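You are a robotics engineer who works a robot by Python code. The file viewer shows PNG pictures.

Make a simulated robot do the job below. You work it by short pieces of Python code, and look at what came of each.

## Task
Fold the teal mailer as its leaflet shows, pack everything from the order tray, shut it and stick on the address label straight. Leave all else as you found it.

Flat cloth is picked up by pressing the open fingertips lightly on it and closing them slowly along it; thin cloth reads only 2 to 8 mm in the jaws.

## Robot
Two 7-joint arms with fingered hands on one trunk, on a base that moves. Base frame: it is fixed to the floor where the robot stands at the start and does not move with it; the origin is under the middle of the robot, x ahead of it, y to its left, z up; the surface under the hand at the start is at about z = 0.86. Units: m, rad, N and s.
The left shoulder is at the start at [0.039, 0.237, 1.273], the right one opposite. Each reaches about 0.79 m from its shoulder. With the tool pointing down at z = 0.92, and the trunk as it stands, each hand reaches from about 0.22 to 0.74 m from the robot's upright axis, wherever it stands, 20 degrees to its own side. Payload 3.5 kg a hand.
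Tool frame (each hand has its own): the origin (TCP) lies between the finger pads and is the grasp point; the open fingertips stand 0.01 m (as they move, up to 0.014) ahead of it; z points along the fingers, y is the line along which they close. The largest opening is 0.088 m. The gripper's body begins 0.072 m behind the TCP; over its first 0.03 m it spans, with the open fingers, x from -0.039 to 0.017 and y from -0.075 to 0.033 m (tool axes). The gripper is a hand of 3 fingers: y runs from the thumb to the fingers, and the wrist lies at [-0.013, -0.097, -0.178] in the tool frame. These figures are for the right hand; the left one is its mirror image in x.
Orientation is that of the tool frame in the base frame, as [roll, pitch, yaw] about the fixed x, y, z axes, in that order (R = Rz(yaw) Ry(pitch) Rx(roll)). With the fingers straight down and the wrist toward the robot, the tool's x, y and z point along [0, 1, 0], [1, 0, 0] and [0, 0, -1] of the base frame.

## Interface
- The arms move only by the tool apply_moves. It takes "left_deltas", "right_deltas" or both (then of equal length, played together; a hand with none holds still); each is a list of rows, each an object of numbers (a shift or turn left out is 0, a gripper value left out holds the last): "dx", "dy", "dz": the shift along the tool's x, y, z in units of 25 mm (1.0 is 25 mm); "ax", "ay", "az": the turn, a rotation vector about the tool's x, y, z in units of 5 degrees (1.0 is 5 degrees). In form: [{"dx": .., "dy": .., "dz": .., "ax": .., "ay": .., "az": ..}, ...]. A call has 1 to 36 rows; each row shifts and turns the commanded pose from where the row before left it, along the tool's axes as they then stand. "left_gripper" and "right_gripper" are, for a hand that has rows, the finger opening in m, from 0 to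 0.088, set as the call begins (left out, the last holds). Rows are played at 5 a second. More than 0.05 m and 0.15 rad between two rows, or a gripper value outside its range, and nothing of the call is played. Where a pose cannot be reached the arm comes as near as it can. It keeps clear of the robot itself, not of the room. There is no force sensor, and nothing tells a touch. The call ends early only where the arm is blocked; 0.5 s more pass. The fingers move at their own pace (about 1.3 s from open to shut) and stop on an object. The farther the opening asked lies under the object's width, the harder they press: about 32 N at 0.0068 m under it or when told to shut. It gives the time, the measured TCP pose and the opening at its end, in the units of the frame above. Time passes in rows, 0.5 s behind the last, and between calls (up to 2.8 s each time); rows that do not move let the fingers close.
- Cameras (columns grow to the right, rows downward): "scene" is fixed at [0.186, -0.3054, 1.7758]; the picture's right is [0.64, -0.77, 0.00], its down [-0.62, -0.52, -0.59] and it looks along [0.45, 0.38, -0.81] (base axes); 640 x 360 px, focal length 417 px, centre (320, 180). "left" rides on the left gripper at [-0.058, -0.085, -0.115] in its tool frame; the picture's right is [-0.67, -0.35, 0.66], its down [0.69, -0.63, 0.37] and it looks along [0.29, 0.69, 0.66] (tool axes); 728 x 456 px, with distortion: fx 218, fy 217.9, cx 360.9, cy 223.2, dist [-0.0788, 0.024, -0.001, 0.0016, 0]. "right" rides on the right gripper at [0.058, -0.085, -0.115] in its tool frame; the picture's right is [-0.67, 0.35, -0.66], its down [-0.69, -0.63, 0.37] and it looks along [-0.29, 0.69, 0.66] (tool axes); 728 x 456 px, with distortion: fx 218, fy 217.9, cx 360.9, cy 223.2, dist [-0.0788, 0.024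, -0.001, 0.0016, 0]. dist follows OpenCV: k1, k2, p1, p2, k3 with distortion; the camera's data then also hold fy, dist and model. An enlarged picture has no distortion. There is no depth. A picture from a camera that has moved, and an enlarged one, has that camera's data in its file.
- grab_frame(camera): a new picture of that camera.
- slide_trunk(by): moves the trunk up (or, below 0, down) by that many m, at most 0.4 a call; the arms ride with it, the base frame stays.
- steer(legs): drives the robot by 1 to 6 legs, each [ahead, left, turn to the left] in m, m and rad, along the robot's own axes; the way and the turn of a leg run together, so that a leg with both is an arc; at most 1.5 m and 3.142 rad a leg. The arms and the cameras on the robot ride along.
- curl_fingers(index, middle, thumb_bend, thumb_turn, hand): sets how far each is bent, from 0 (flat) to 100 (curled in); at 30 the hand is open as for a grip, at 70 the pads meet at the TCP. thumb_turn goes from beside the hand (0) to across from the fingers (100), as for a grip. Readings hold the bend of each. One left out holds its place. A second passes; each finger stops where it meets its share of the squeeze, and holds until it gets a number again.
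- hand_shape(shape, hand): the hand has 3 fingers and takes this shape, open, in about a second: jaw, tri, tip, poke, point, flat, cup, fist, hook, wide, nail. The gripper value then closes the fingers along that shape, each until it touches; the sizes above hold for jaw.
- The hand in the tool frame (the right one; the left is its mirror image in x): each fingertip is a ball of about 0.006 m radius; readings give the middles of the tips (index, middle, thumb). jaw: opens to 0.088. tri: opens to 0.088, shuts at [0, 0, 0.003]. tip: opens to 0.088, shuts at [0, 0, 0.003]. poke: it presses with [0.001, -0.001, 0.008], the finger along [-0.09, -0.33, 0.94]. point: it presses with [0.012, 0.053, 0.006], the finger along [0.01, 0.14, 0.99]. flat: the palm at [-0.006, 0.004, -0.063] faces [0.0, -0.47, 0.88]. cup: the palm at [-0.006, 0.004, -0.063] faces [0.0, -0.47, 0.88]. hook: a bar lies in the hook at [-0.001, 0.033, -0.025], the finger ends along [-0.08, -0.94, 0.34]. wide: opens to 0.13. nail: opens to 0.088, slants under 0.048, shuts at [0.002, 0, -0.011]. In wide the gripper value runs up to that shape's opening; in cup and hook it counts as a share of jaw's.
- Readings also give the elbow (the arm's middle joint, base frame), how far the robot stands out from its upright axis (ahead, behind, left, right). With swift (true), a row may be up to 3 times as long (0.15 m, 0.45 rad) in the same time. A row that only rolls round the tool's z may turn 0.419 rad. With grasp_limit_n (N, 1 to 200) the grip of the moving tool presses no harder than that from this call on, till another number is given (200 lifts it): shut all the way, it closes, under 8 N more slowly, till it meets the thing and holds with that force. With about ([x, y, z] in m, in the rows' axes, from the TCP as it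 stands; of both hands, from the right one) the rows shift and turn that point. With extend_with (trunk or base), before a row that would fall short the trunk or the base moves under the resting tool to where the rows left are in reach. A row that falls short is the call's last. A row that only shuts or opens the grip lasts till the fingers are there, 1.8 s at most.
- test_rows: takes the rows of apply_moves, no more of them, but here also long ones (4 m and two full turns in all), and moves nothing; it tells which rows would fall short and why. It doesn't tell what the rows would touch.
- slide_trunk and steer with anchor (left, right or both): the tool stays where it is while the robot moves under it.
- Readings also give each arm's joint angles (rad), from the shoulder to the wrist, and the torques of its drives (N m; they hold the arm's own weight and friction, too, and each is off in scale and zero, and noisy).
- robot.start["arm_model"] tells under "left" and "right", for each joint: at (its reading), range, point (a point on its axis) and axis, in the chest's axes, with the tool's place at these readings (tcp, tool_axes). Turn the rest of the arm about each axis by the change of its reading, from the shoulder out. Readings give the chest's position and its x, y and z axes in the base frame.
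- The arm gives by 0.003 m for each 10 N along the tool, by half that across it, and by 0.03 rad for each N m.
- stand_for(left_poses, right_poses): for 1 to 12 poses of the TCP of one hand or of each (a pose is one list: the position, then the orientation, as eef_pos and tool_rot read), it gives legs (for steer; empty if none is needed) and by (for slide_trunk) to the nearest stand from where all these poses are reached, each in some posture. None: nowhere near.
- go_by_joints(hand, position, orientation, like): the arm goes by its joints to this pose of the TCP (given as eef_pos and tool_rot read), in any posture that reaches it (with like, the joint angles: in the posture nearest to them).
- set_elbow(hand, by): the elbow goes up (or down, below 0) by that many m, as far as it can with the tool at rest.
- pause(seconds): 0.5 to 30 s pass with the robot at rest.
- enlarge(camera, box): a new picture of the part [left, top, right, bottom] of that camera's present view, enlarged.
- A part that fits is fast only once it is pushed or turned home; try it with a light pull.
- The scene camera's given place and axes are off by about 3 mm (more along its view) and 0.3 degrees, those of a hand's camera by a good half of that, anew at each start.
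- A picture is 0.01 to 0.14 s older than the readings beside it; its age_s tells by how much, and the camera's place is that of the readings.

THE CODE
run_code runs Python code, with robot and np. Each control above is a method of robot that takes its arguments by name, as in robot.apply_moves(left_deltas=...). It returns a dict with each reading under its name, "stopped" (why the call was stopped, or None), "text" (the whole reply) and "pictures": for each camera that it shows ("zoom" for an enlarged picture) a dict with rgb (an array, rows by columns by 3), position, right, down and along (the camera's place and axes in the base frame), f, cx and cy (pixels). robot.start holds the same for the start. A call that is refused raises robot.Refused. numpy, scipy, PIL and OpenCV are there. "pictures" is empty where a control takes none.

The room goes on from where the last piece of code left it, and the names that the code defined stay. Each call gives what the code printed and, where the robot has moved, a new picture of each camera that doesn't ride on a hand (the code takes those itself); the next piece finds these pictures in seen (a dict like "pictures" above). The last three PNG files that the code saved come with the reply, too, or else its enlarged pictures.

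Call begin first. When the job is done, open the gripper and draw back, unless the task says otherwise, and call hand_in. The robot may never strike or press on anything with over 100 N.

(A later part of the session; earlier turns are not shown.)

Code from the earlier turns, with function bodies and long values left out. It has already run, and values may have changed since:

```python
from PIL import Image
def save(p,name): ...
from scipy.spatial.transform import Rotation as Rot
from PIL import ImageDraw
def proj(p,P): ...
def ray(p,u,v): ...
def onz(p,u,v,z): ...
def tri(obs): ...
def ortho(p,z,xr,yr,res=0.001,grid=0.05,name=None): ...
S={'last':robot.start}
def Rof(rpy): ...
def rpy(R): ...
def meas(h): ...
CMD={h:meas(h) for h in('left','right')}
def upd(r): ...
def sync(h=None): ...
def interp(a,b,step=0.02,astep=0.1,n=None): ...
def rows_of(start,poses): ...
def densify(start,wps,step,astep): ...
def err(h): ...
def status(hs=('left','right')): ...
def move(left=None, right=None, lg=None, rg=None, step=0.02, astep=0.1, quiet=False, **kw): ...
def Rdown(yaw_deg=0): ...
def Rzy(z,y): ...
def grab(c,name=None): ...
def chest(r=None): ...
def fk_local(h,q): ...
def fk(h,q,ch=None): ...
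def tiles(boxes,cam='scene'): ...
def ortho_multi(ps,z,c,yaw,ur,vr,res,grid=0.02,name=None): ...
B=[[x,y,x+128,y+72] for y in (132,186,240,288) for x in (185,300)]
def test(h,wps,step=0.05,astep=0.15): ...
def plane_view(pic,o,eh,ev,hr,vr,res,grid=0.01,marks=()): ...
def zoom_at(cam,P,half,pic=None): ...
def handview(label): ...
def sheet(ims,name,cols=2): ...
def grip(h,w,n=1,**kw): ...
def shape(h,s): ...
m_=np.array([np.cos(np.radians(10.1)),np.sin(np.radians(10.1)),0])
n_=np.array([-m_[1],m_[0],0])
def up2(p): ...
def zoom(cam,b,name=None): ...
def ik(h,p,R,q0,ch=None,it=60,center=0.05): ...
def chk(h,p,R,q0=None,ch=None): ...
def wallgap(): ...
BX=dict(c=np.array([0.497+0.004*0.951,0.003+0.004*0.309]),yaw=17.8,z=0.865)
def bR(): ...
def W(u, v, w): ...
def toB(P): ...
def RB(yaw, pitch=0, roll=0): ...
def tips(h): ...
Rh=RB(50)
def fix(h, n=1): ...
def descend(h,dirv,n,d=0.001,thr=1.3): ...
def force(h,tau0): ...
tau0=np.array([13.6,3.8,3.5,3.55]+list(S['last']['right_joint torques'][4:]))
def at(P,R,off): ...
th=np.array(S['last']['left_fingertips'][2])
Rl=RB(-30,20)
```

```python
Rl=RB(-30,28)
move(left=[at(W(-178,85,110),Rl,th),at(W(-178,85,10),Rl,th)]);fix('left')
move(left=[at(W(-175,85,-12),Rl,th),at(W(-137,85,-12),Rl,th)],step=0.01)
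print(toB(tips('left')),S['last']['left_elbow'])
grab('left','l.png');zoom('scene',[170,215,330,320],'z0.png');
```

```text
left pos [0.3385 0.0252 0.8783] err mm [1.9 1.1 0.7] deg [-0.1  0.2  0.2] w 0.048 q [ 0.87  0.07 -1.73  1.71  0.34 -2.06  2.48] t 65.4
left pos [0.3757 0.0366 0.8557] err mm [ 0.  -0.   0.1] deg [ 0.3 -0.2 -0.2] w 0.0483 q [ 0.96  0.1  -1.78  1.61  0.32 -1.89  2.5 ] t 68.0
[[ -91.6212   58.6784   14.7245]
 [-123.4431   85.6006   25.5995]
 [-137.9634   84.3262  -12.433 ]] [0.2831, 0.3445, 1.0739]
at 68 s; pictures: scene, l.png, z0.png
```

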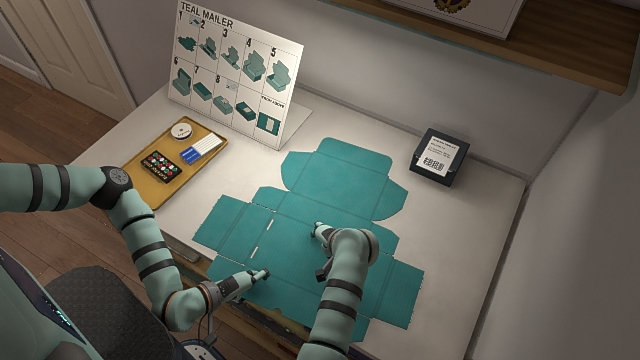

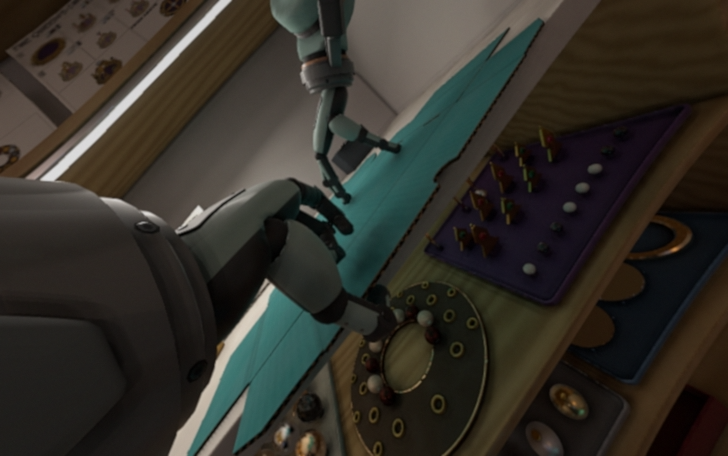

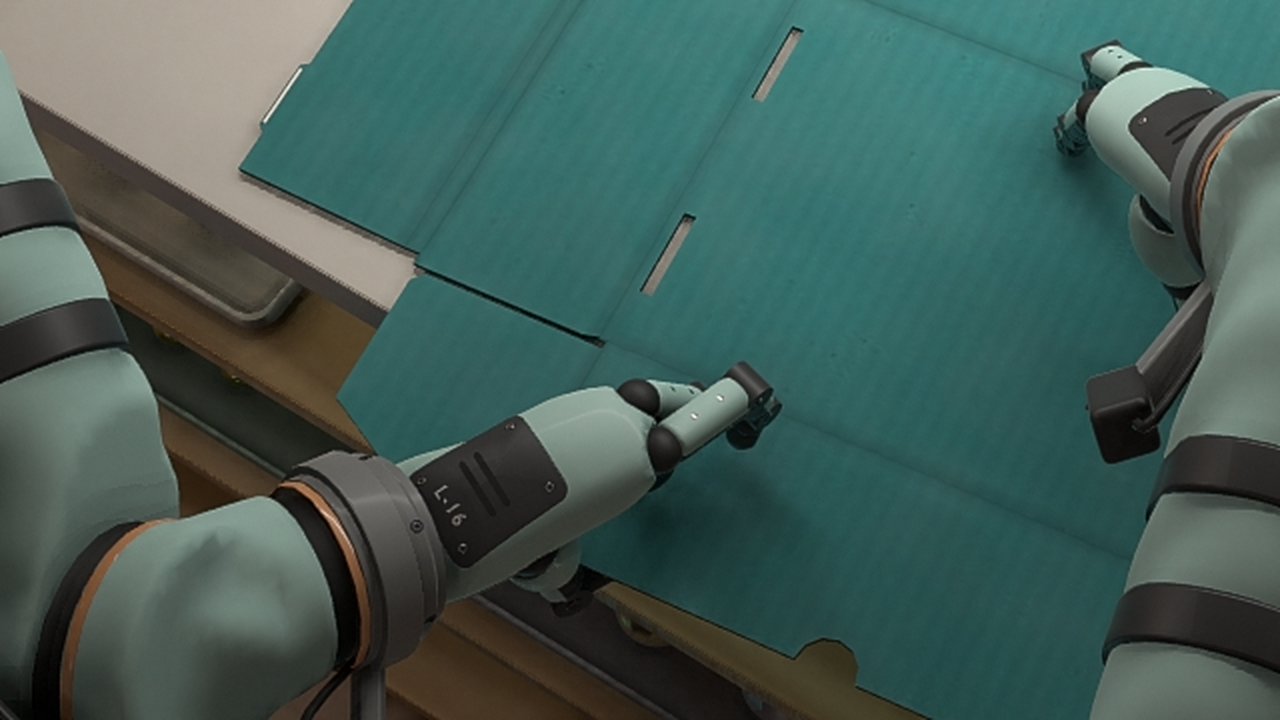

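```python
status();print(force('right',tau0))
def topview(z=None,name='o1.png',ur=(-0.18,0.40),vr=(-0.30,0.30),res=0.0005,boxes=None,grid=0.02):
    T=tiles(boxes or B)
    ortho_multi(T,z or BX['z']+0.001,BX['c'],BX['yaw'],ur,vr,res,grid=grid,name=name);return T
T=topview()
zoom('left',[250,200,450,360],'z0.png');
```

```text
left pos [0.3757 0.0366 0.8557] err mm [ 0.  -0.   0.1] deg [ 0.3 -0.2 -0.2] w 0.0483 q [ 0.96  0.1  -1.78  1.61  0.32 -1.89  2.5 ] t 68.0
right pos [ 0.5389 -0.0257  0.8717] err mm [2.1 0.5 5.7] deg [ 0.9 -0.4 -0.1] w 0.0846 q [ 0.63  0.52 -0.47  1.26  1.58 -1.36 -0.49] t 68.0
[4.1973 0.7707 7.8611]
at 68 s; pictures: o1.png, z0.png
```

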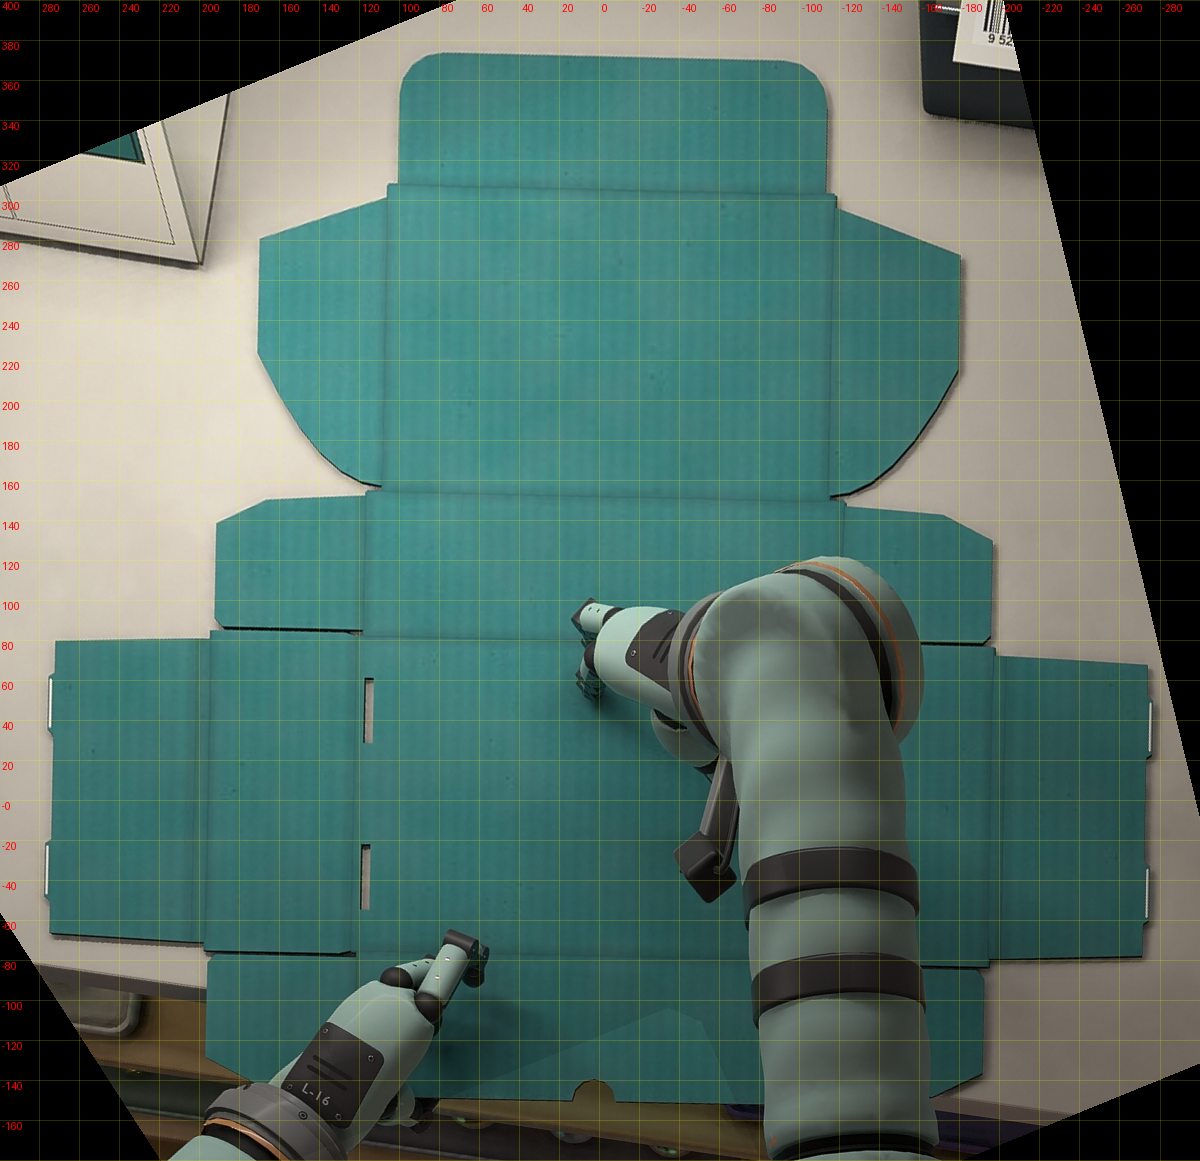

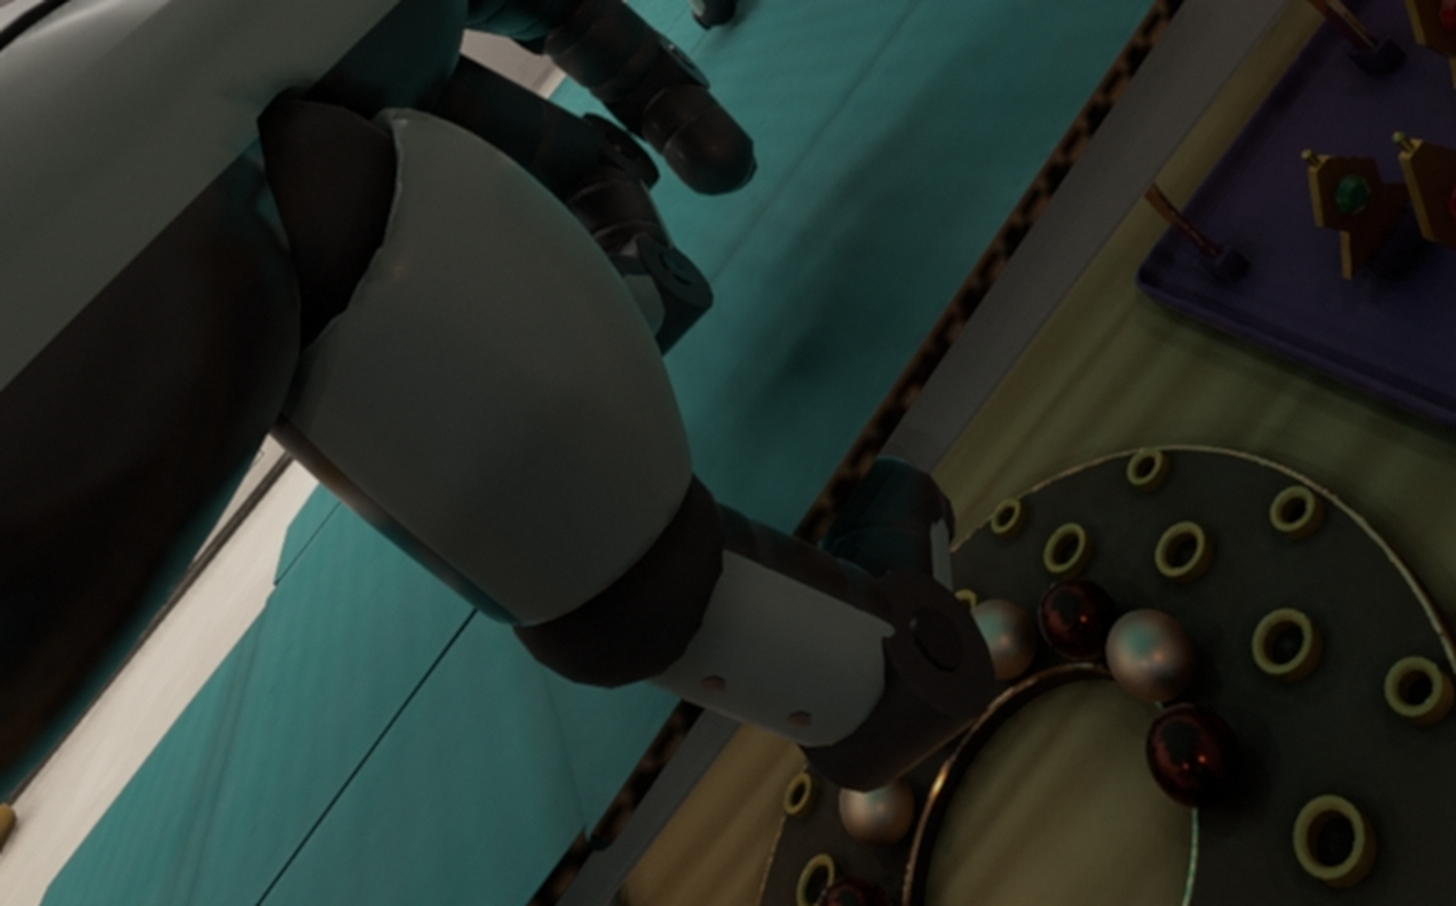

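```python
BX['c']=W(2.0,0,0)[:2];BX['yaw']-=1.3;BX['z']=0.8625
def arcF(th_deg,r,off=7.5,uh=-79.5):
    a=np.radians(th_deg);return uh-r*np.cos(a)-off*np.sin(a), r*np.sin(a)-off*np.cos(a)
tauL=np.array(S['last']['left_joint torques'])
wps=[]
for t in range(0,91,10):
    u,w=arcF(t,61 if t<20 else 58);wps.append(at(W(u,85,w),RB(-28.7,28-t/90*13),th))
move(left=wps,step=0.012)
print(force('left',tauL),force('right',tau0),toB(tips('left')))
grab('left','l.png');zoom('scene',[170,215,390,345],'z0.png');
```

```text
left pos [0.4249 0.0545 0.9162] err mm [-1.8 -0.4 -1.5] deg [ 0.  -0.1 -0.2] w 0.0474 q [ 1.12  0.26 -1.56  1.76  0.66 -1.76  2.25] t 70.5
[-4.1457 -0.0283 -3.1623] [6.1608 0.9937 9.6763] [[-38.7309  57.6584  70.5363]
 [-68.0647  82.1834  90.3798]
 [-88.7634  85.0893  57.0627]]
at 71 s; pictures: scene, l.png, z0.png
```

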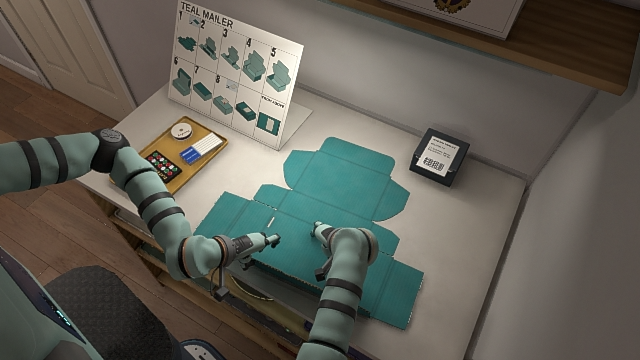

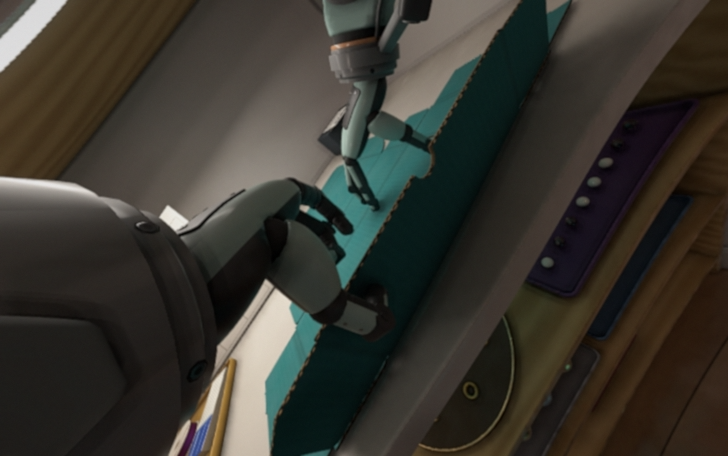

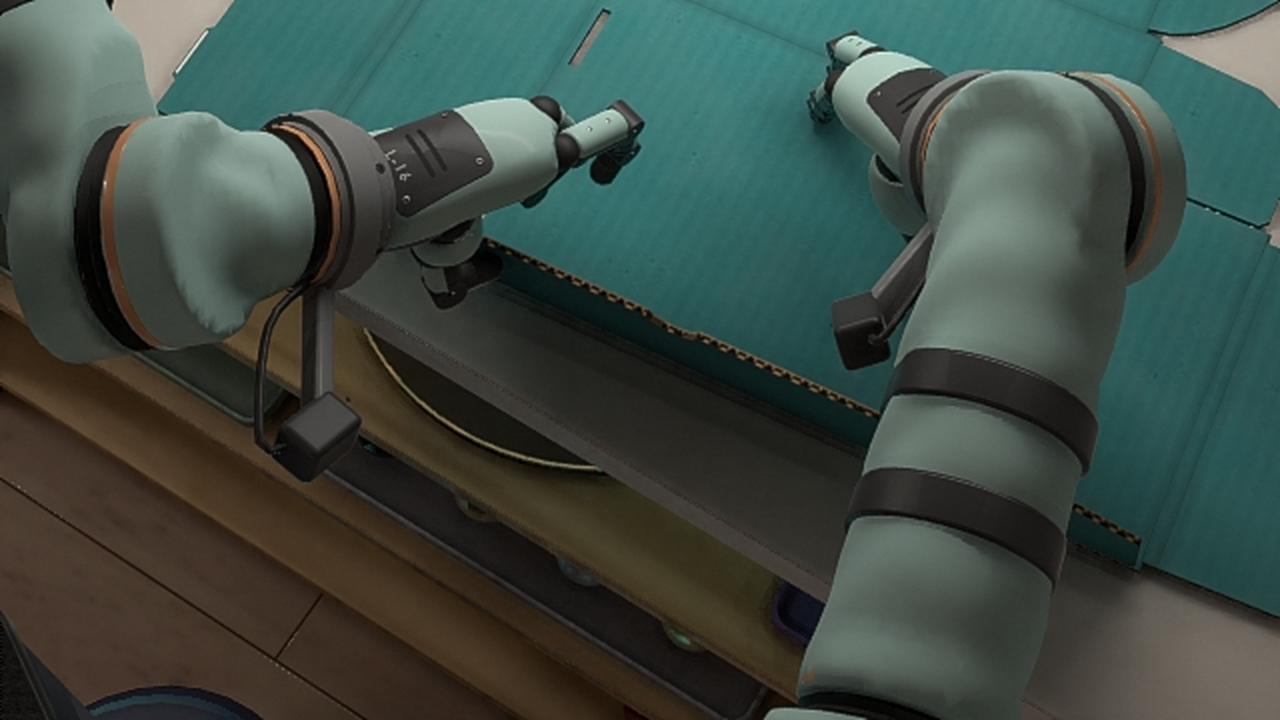

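```python
from scipy.optimize import least_squares
def mir(poly,su=1,sv=1): return [(u*su,v*sv) for u,v in poly]
ear=[(81.5,120),(148.5,120),(145.5,169),(133,194),(85,194),(81.5,190)]
dust=[(153.5,112),(155,122),(160,131),(169,142),(180,152),(198,164),(218,175),(275,175),(297,112)]
PAN={'base':(None,None,[(-79,-123),(79,-123),(79,123),(-79,123)]),
 'F':('base',((-79,0),(0,1)),[(-79,-120),(-151,-120),(-151,-11),(-141,0),(-151,11),(-151,120),(-79,120)]),
 'B':('base',((79,0),(0,-1)),[(79,-120),(150.5,-120),(150.5,120),(79,120)]),
 'lid':('B',((150.5,0),(0,-1)),[(150.5,-112),(304,-112),(304,112),(150.5,112)]),
 'tuck':('lid',((304,0),(0,-1)),[(304,-107),(350,-107),(363,-101),(370.5,-87),(370.5,87),(363,101),(350,107),(304,107)])}
for s,k in((1,'L'),(-1,'R')):
    PAN['eF'+k]=('F',((0,120*s),(s,0)),mir(ear,-1,s))
    PAN['eB'+k]=('B',((0,120*s),(s,0)),mir(ear,1,s))
    PAN['d'+k]=('lid',((0,112*s),(s,0)),mir(dust,1,s))
    PAN['S'+k]=('base',((0,123*s),(s,0)),mir([(-80,123),(80,123),(80,196),(-80,196)],1,s))
    PAN['sp'+k]=('S'+k,((0,196*s),(s,0)),mir([(-76,196),(76,196),(76,202.5),(-76,202.5)],1,s))
    PAN['I'+k]=('sp'+k,((0,202.5*s),(s,0)),mir([(-75.5,202.5),(75.5,202.5),(73,273),(56,273),(54,276),(29,276),(27,273),(-27,273),(-29,276),(-54,276),(-56,273),(-73,273)],1,s))
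ANG={k:0.0 for k in PAN if k!='base'}
def ptf(k,ang=None):
    ang=ang or ANG
    if k=='base': return np.eye(3),np.zeros(3)
    par,(o,a),_=PAN[k];R0_,t0=ptf(par,ang)
    o=np.array([o[0],o[1],0.]);R=Rot.from_rotvec(np.radians(ang[k])*np.array([a[0],a[1],0.])).as_matrix()
    return R0_@R,R0_@(o-R@o)+t0
def PB(k,u,v,w=0,ang=None,**kw):
    a=dict(ang or ANG);a.update(kw);R,t=ptf(k,a);return R@np.array([u,v,w],float)+t
def PW(k,u,v,w=0,ang=None,**kw): return W(*PB(k,u,v,w,ang,**kw))
def overlay(pic,name=None,w=1.5,extra=()):
    im=Image.fromarray(pic['rgb']);d=ImageDraw.Draw(im,'RGBA')
    polys=[(k,PAN[k][2]) for k in PAN]+[('base',[(a*25,b*114),(a*57.5,b*114),(a*57.5,b*118.5),(a*25,b*118.5)]) for a in(1,-1) for b in(1,-1)]
    for k,pl in polys:
        P=np.array([PW(k,u,v,w) for u,v in pl+[pl[0]]])
        P=np.vstack([np.linspace(P[i],P[i+1],8) for i in range(len(P)-1)])
        ok=(P-pic['position'])@pic['along']>0.02
        uv=proj(pic,P)
        for i in range(len(P)-1):
            if ok[i] and ok[i+1] and np.abs(uv[i:i+2]).max()<4000: d.line([tuple(uv[i]),tuple(uv[i+1])],fill=(255,60,60,150),width=1)
    for h in('left','right'):
        for t in tips(h):
            if (t-pic['position'])@pic['along']>0.02:
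                u,v=proj(pic,t);rr=0.006*pic['f']/((t-pic['position'])@pic['along']);d.ellipse([u-rr,v-rr,u+rr,v+rr],outline=(255,255,0,200))
    for t in extra:
        u,v=proj(pic,t);d.ellipse([u-3,v-3,u+3,v+3],outline=(255,0,255,255))
    if name: im.save(name)
    return im
def fit(obs,free):
    # obs: (pic,u,v,panel,(pu,pv,pw)); free: list of 'pose' or angle names
    names=[f for f in free if f!='pose'];pose='pose' in free
    def setx(x):
        i=0
        if pose: BX['c']=np.array(x[:2])/1000;BX['yaw']=x[2];i=3
        for j,nm in enumerate(names): ANG[nm]=x[i+j]
    def f(x):
        setx(x);o=[]
        for pic,u,v,k,q in obs:
            P=PW(k,*q);dist=(P-pic['position'])@pic['along']
            o+=list((proj(pic,P)-[u,v])*dist/pic['f']*1000)
        return o
    x0=([BX['c'][0]*1000,BX['c'][1]*1000,BX['yaw']] if pose else [])+[ANG[n] for n in names]
    s=least_squares(f,x0);setx(s.x)
    print('fit',BX['c'],round(BX['yaw'],2),{n:round(ANG[n],1) for n in names},'res mm',np.round(np.hypot(*s.fun.reshape(-1,2).T),1))
ANG['F']=85
V=zoom('scene',[175,125,445,350]);overlay(V,'z0.png');
```

```text
at 73 s; pictures: z0.png
```

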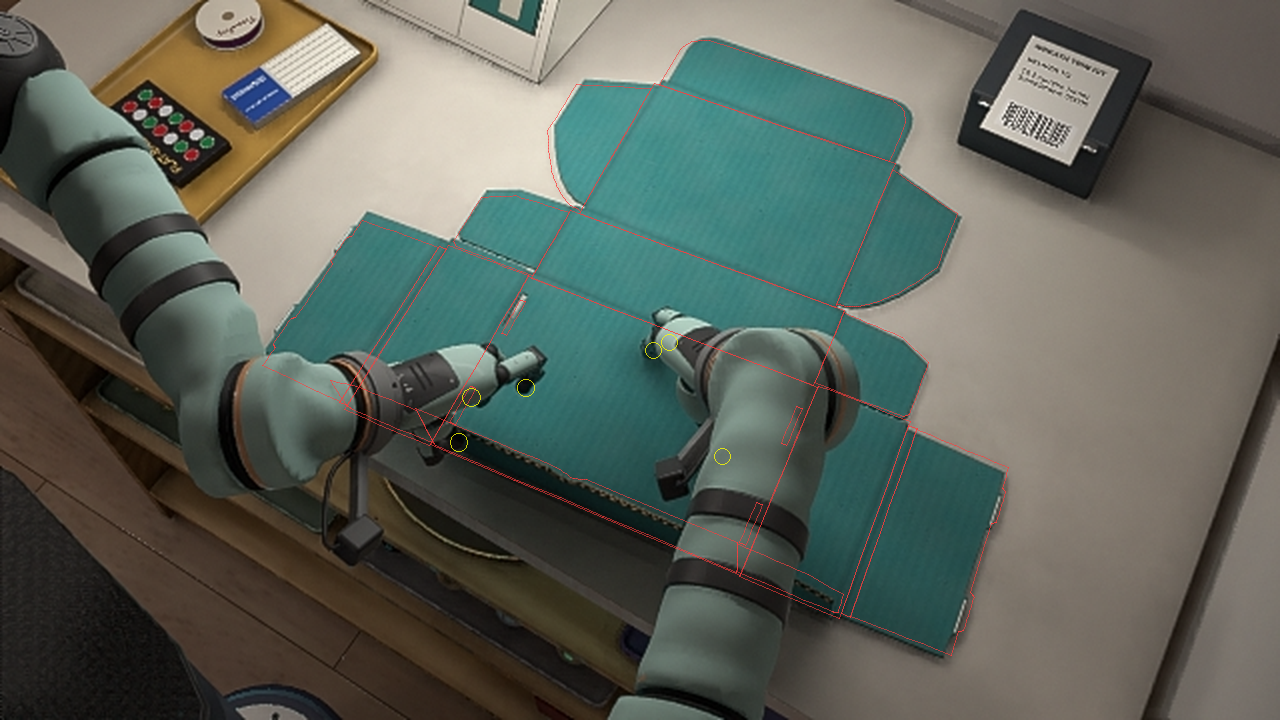

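```python
fit([(V,366,211,'IL',(73,273,1.5)),(V,1004,473,'IR',(73,-273,1.5)),(V,944,656,'IR',(-73,-273,1.5)),(V,584,79,'dL',(275,175,1.5)),(V,961,217,'dR',(275,-175,1.5)),(V,833,600,'eFR',(-133,-194,0))],['pose','F'])
wps=[]
for t in (80,65,50,35):
    u,w=arcF(t,58);wps.append(at(W(u,80,w),RB(-28,28-t/90*13),th))
move(left=wps,step=0.012)
V=zoom('scene',[175,200,445,350]);overlay(V,'z0.png');grab('left','l.png');
```

```text
fit [0.5047 0.0089] 15.08 {'F': np.float64(82.4)} res mm [1.  1.4 1.3 0.9 0.4 0.4]
left pos [0.3872 0.0455 0.8903] err mm [-1.3  0.7 -1. ] deg [-0.1 -0.1 -0.1] w 0.0481 q [ 1.01  0.19 -1.66  1.76  0.45 -1.89  2.39] t 76.6
at 77 s; pictures: scene, z0.png, l.png
```

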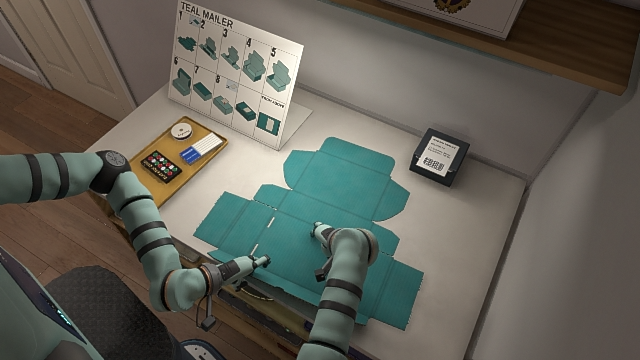

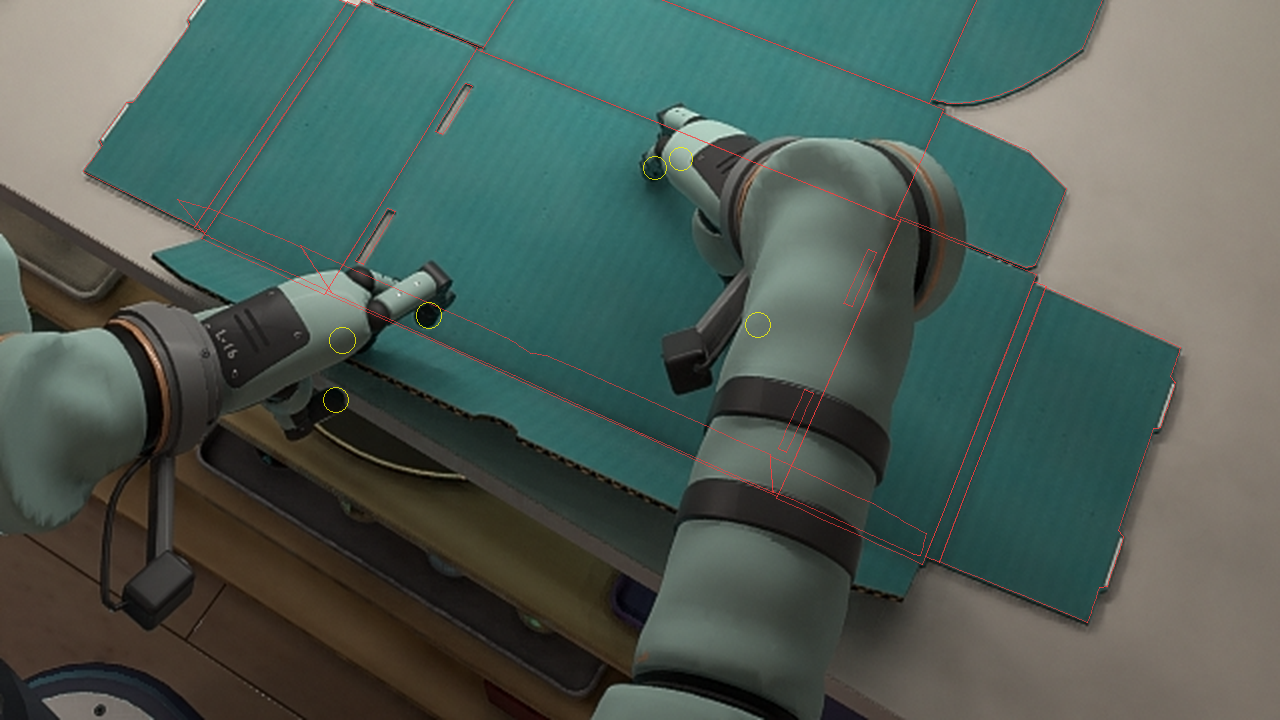

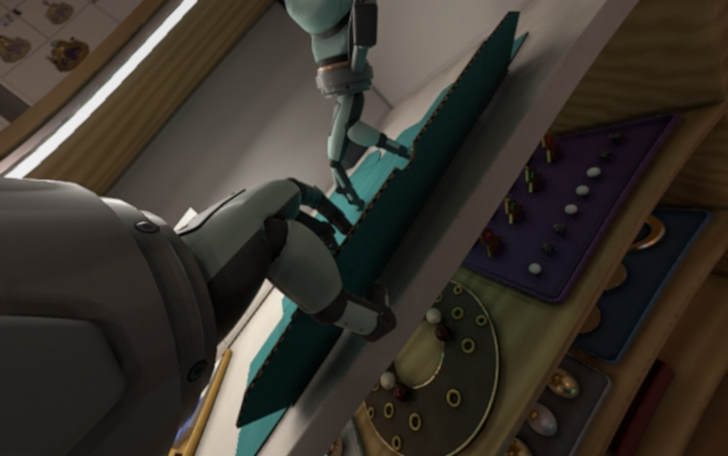

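```python
fit([(V,153,257,'eFL',(-133,194,0)),(V,902,599,'eFR',(-133,-194,0))],['F'])
print([PB('F',-151,70,1.5)],toB(tips('left')))
def foldF(ts,v,r=58,pitch=15,yaw=-28,step=0.012):
    wps=[]
    for t in ts:
        u,w=arcF(t,r);wps.append(at(W(u,v,w),RB(yaw,pitch),th))
    move(left=wps,step=step)
foldF([40],55,pitch=20)
foldF([55,70,85,100,115,130],55,pitch=20)
print(force('left',tauL),force('right',tau0),toB(tips('left')))
V=zoom('scene',[175,200,445,350]);ANG['F']=130;overlay(V,'z0.png');grab('left','l.png');
```

```text
fit [0.5047 0.0089] 15.08 {'F': np.float64(52.4)} res mm [1.  0.3]
[array([-121.7306,   70.    ,   57.9685])] [[ -84.2012   55.4206   47.9214]
 [-117.1333   80.5273   62.8217]
 [-132.4929   80.9869   26.6726]]
left pos [0.395  0.018  0.8921] err mm [-2.6 -3.4 -2. ] deg [-0.2 -0.2 -0.1] w 0.0481 q [ 1.05  0.12 -1.63  1.66  0.52 -1.82  2.34] t 77.8
left pos [0.4732 0.0406 0.9129] err mm [-2.4 -1.8  1.1] deg [-0.2 -0.2 -0.1] w 0.0475 q [ 1.18  0.22 -1.6   1.58  0.54 -1.56  2.22] t 80.6
[-6.6189  0.0937 -0.7232] [4.2368 1.0526 9.6332] [[ -1.5792  27.9286  69.4277]
 [-33.4243  52.3332  85.3905]
 [-50.7569  53.8662  50.8256]]
at 81 s; pictures: scene, z0.png, l.png
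```

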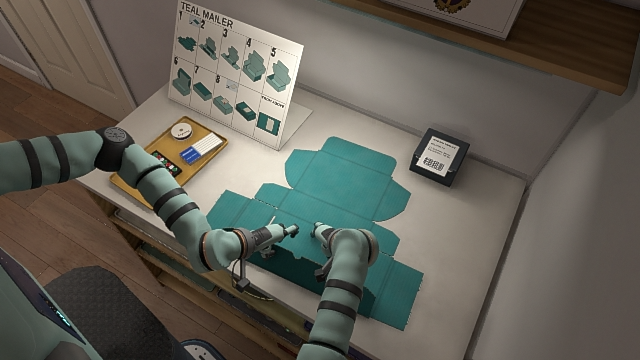

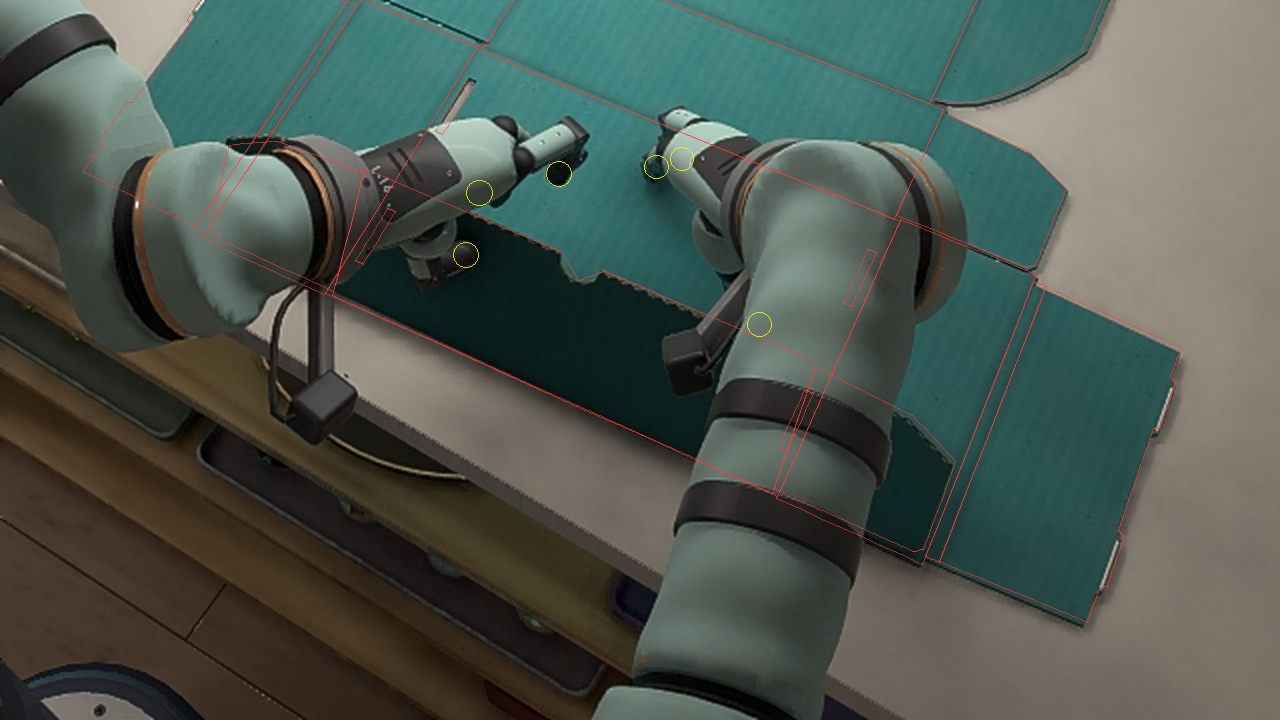

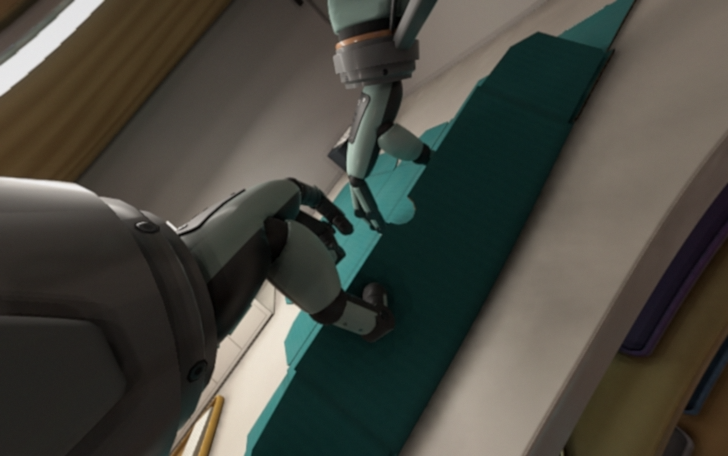

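```python
Rl=RB(-28,20)
move(left=[at(W(-66,55,59),Rl,th),at(W(-90,55,63),Rl,th),at(W(-125,58,66),Rl,th),at(W(-135,70,100),Rl,th)],step=0.01)
V=zoom('scene',[175,200,445,350]);ANG['F']=100;overlay(V,'z0.png');Lp=grab('left');overlay(Lp,'l.png');
```

```text
left pos [0.3867 0.0332 0.9629] err mm [-0.9 -1.   0.3] deg [-0.2 -0.2 -0.2] w 0.0482 q [ 1.07  0.19 -1.49  1.9   0.68 -2.05  2.32] t 83.9
at 84 s; pictures: scene, z0.png, l.png
```

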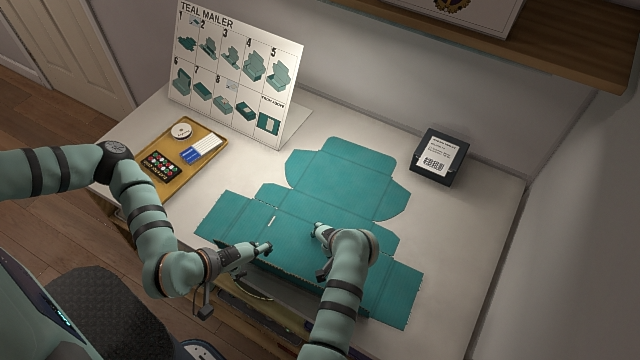

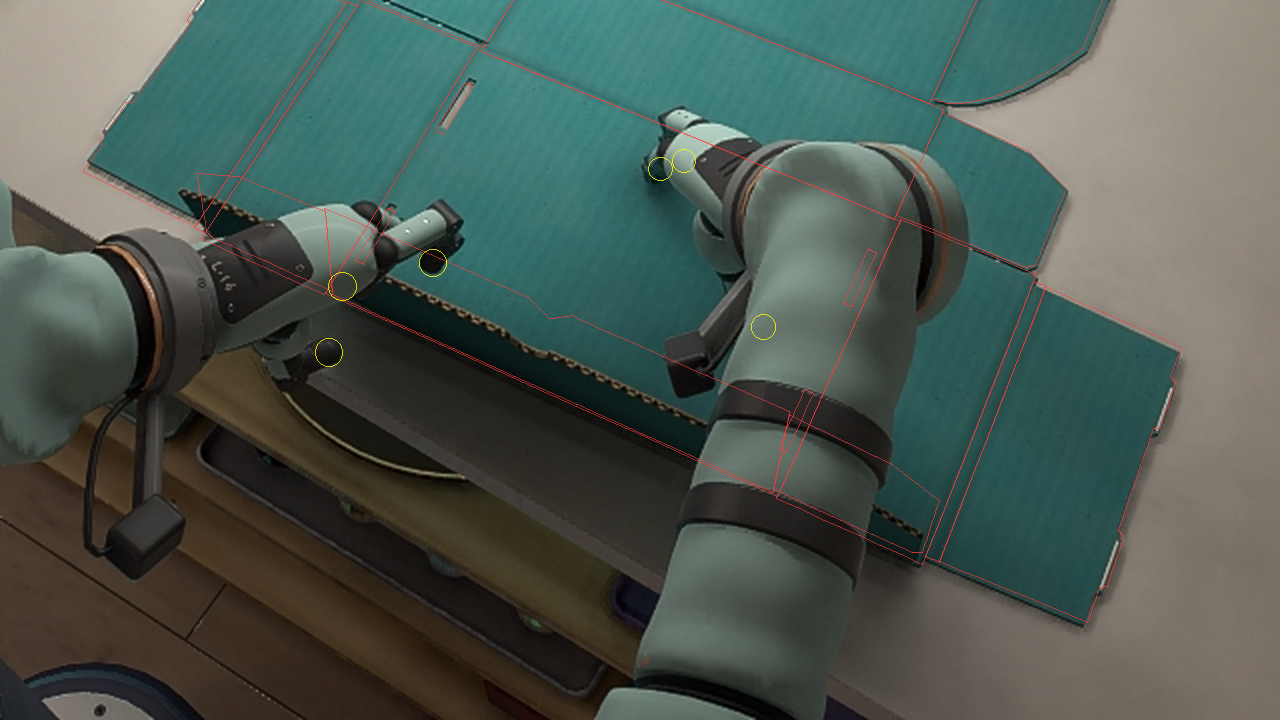

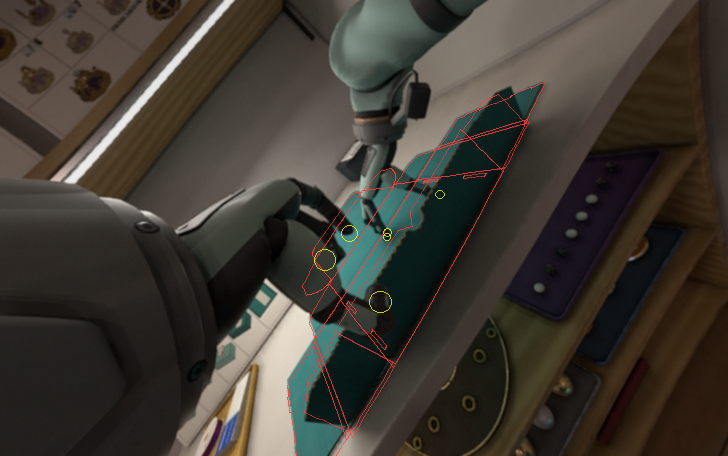

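```python
fit([(V,88,162,'IL',(-73,273,1.5)),(V,1177,354,'IR',(73,-273,1.5)),(V,1083,623,'IR',(-73,-273,1.5)),(V,179,192,'eFL',(-133,194,0)),(V,921,536,'eFR',(-133,-194,0))],['pose','F'])
Rl=RB(-28,20)
move(left=[at(W(-115,50,64),Rl,th)],step=0.015,quiet=True)
foldF([80,95,110,125,135,142],50,pitch=20)
print(force('left',tauL),force('right',tau0),toB(tips('left')))
V=zoom('scene',[175,200,445,350]);ANG['F']=142;overlay(V,'z1.png')
move(left=[at(W(-52,50,52),Rl,th),at(W(-66,50,59),Rl,th),at(W(-90,55,63),Rl,th),at(W(-115,58,68),Rl,th),at(W(-135,70,100),Rl,th)],step=0.01)
V2=zoom('scene',[175,200,445,350]);ANG['F']=90;overlay(V2,'z0.png');
```

```text
fit [0.5059 0.01  ] 14.24 {'F': np.float64(83.4)} res mm [0.8 1.9 1.2 0.1 0.3]
left pos [0.4854 0.0392 0.9052] err mm [-2.4 -2.2  1. ] deg [-0.1 -0.1 -0.2] w 0.0485 q [ 1.2   0.22 -1.62  1.53  0.52 -1.48  2.19] t 87.7
[-10.2659   1.8532   5.4863] [ 3.3146 -0.9849  8.5228] [[  7.8271  22.3976  61.6812]
 [-23.9618  46.8191  77.7296]
 [-41.4935  48.9764  42.5132]]
left pos [0.3892 0.0371 0.9622] err mm [-0.1  0.1 -0.4] deg [-0.2 -0.2 -0.2] w 0.048 q [ 1.09  0.22 -1.51  1.92  0.68 -2.02  2.32] t 91.0
at 91 s; pictures: scene, z1.png, z0.png
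```

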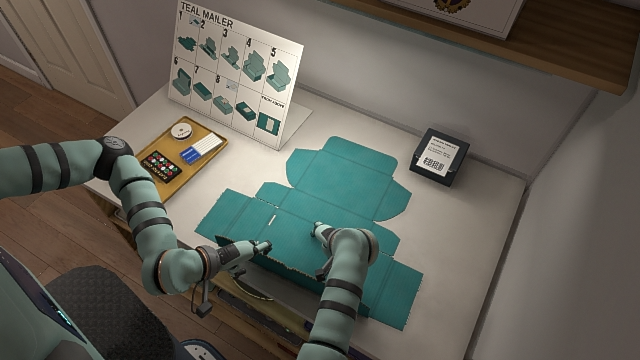

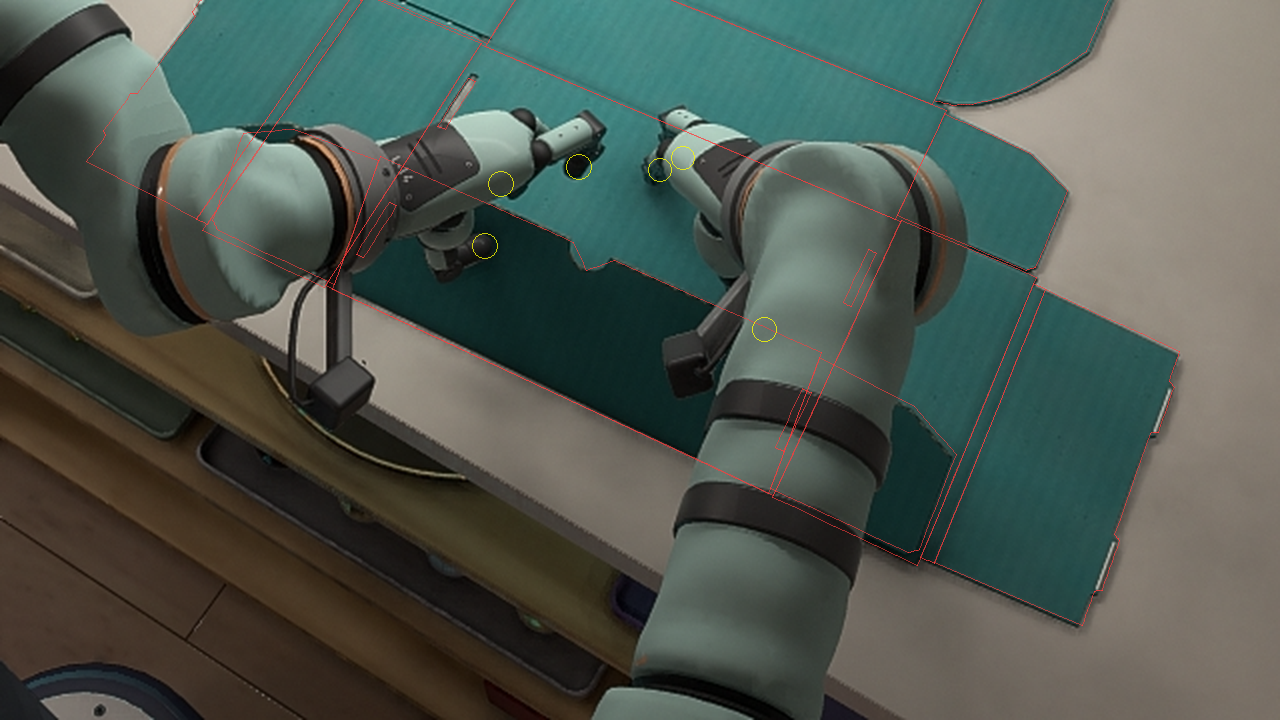

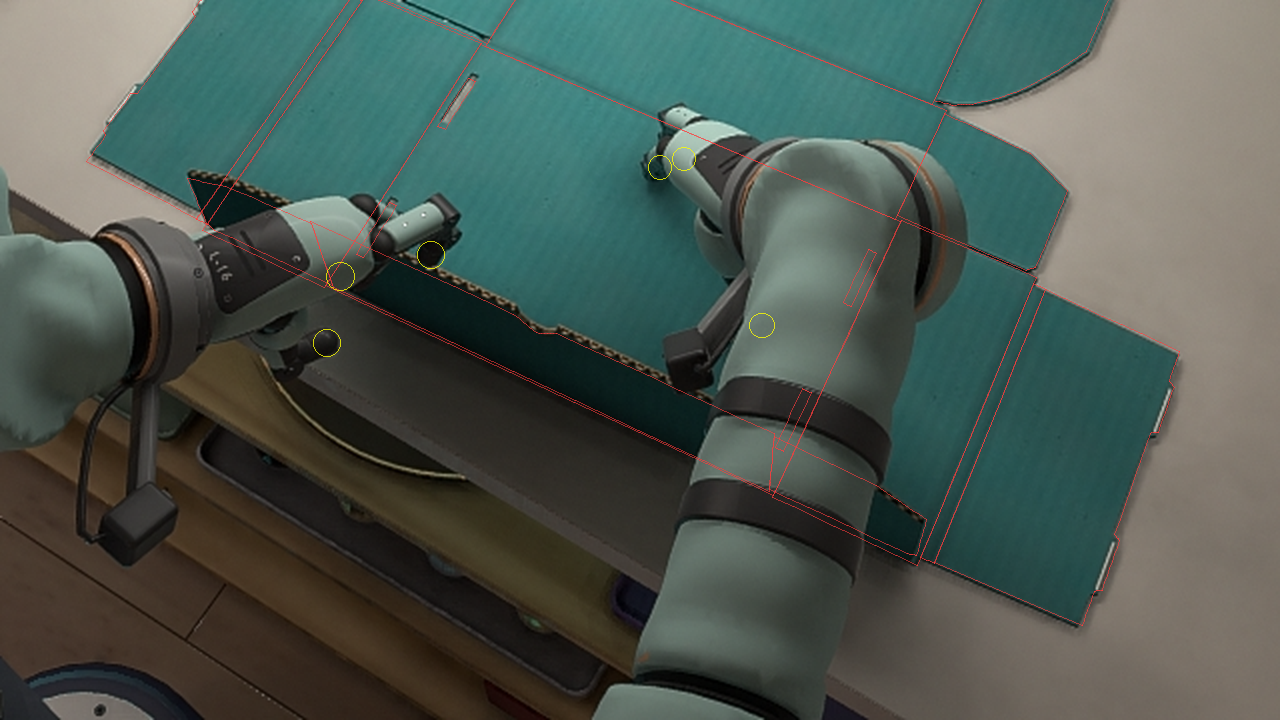

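```python
fit([(V2,91,154,'IL',(-73,273,1.5)),(V2,1177,355,'IR',(73,-273,1.5)),(V2,1080,625,'IR',(-73,-273,1.5)),(V2,190,172,'eFL',(-133,194,0)),(V2,924,519,'eFR',(-133,-194,0))],['pose','F'])
def MN(m,n): return (m*m_+n*n_)[:2]
OBS={'leaf':[(0.875,0.305),(0.697,0.28),(0.63,0.69)],'disp':[(1.0,-0.02),(0.882,-0.043),(0.90,-0.157),(1.02,-0.14)],'tray':[(0.335,0.57),(0.345,0.385),(0.64,0.42)],'wall':[MN(0.2,-0.5),MN(1,-0.5)]}
def clearance(c,yaw):
    old=(BX['c'],BX['yaw']);BX['c'],BX['yaw']=np.array(c),yaw
    P=[]
    for k in PAN:
        pl=PAN[k][2];Q=np.array([PW(k,u,v) for u,v in pl+[pl[0]]])
        P+=[np.linspace(Q[i],Q[i+1],8) for i in range(len(pl))]
    P=np.vstack(P)[:,:2];BX['c'],BX['yaw']=old
    o={}
    for k,pl in OBS.items():
        Q=np.vstack([np.linspace(pl[i],pl[i+1],60) for i in range(len(pl)-1)])
        o[k]=round(float(np.linalg.norm(P[:,None]-Q[None],axis=2).min()),3)
    o['mmin']=round(float((P@m_[:2]).min()),3)
    return o
path=[(BX['c'].copy(),BX['yaw']),((0.478,0.005),8),((0.475,0.015),-10),((0.475,0.03),-30),((0.475,0.05),-55),(MN(0.478,-0.015),-85)]
for (a,ya),(b,yb) in zip(path[:-1],path[1:]):
    for t in(0.33,0.66,1): print(np.array(a)*(1-t)+np.array(b)*t,round(ya*(1-t)+yb*t),clearance(np.array(a)*(1-t)+np.array(b)*t,ya*(1-t)+yb*t))
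def carry(h,path):
    # waypoints that keep the hand fixed in the box frame
    p,R=CMD[h];R0_=bR();c0=np.array([*BX['c'],0]);out=[]
    for c,yaw in path:
        Rz=Rot.from_euler('z',yaw-BX['yaw'],degrees=True).as_matrix()
        out.append((np.array([c[0],c[1],0])+Rz@(p-c0),Rz@R))
    return out
print(test('right',carry('right',path[1:])))
```

```text
fit [0.5075 0.0109] 13.66 {'F': np.float64(91.6)} res mm [0.7 1.5 0.8 0.2 0.1]
[0.4978 0.009 ] 12 {'leaf': 0.048, 'disp': 0.027, 'tray': 0.112, 'wall': 0.144, 'mmin': 0.406}
[0.488 0.007] 10 {'leaf': 0.057, 'disp': 0.023, 'tray': 0.114, 'wall': 0.145, 'mmin': 0.401}
[0.478 0.005] 8 {'leaf': 0.067, 'disp': 0.028, 'tray': 0.116, 'wall': 0.143, 'mmin': 0.384}
[0.477  0.0083] 2 {'leaf': 0.089, 'disp': 0.033, 'tray': 0.11, 'wall': 0.144, 'mmin': 0.361}
[0.476  0.0116] -4 {'leaf': 0.109, 'disp': 0.04, 'tray': 0.104, 'wall': 0.145, 'mmin': 0.334}
[0.475 0.015] -10 {'leaf': 0.103, 'disp': 0.04, 'tray': 0.1, 'wall': 0.15, 'mmin': 0.308}
[0.475  0.0199] -17 {'leaf': 0.077, 'disp': 0.038, 'tray': 0.098, 'wall': 0.156, 'mmin': 0.283}
[0.475  0.0249] -23 {'leaf': 0.058, 'disp': 0.032, 'tray': 0.1, 'wall': 0.144, 'mmin': 0.261}
[0.475 0.03 ] -30 {'leaf': 0.053, 'disp': 0.045, 'tray': 0.105, 'wall': 0.135, 'mmin': 0.241}
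[0.475  0.0366] -38 {'leaf': 0.053, 'disp': 0.069, 'tray': 0.117, 'wall': 0.115, 'mmin': 0.222}
[0.475  0.0432] -46 {'leaf': 0.049, 'disp': 0.091, 'tray': 0.133, 'wall': 0.101, 'mmin': 0.207}
[0.475 0.05 ] -55 {'leaf': 0.038, 'disp': 0.11, 'tray': 0.155, 'wall': 0.093, 'mmin': 0.198}
[0.4744 0.0563] -65 {'leaf': 0.042, 'disp': 0.143, 'tray': 0.189, 'wall': 0.092, 'mmin': 0.194}
[0.4738 0.0626] -75 {'leaf': 0.078, 'disp': 0.165, 'tray': 0.227, 'wall': 0.102, 'mmin': 0.198}
[0.4732 0.0691] -85 {'leaf': 0.117, 'disp': 0.145, 'tray': 0.247, 'wall': 0.108, 'mmin': 0.198}
right hand would fall short: row 4, 5 (row 4: the arm would meet the other arm; short by 0.009 m and 0.122 rad; the last pose is in reach with the trunk moved by -0.1 m; with extend_with the robot looks for a place from which the rows are in reach)
right fingertips at the last pose, as now bent (base frame): [[0.48, 0.025, 0.865], [0.472, 0.013, 0.864], [0.391, 0.072, 0.866]]
at 93 s; pictures: scene
```

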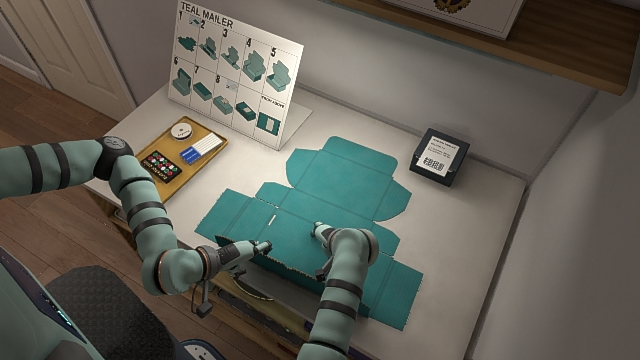

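```python
move(left=[at(W(-135,90,170),Rl,th),([0.38,0.33,1.08],Rdown(-15))])
p,R=CMD['right']
move(right=[(p+[0,0,0.0015],R@Rot.from_euler('x',0.8,degrees=True).as_matrix())]);print(force('right',tau0),tips('right')[:,2])
wp=carry('right',path[1:4]);print(test('right',wp))
move(right=wp,step=0.008,astep=0.05)
BX['c'],BX['yaw']=np.array(path[3][0]),path[3][1]
print(wallgap())
V=zoom('scene',[150,120,500,360]);overlay(V,'z0.png');
```

```text
left pos [0.3807 0.3285 1.08  ] err mm [ 0.7 -1.5  0. ] deg [-0.1 -0.2 -0.3] w 0.048 q [ 0.48  0.75 -0.25  2.5   1.61 -2.34  1.57] t 99.3
right pos [ 0.5393 -0.0241  0.8716] err mm [2.5 2.1 4.1] deg [ 0.9 -0.5 -0.2] w 0.0802 q [ 0.63  0.52 -0.48  1.26  1.57 -1.36 -0.48] t 99.9
[ 6.1399 -0.2518 10.3906] [0.871  0.8694 0.8701]
every row is in reach
right fingertips at the last pose, as now bent (base frame): [[0.516, 0.008, 0.866], [0.522, -0.005, 0.865], [0.427, -0.037, 0.868]]
right pos [ 0.4745 -0.0161  0.872 ] err mm [3.9 1.  4.5] deg [ 0.2 -0.6 -0. ] w 0.0819 q [ 0.3   0.47 -0.45  1.83  0.82 -1.4   0.61] t 104.4
0.18327957575004433
at 104 s; pictures: scene, z0.png
```

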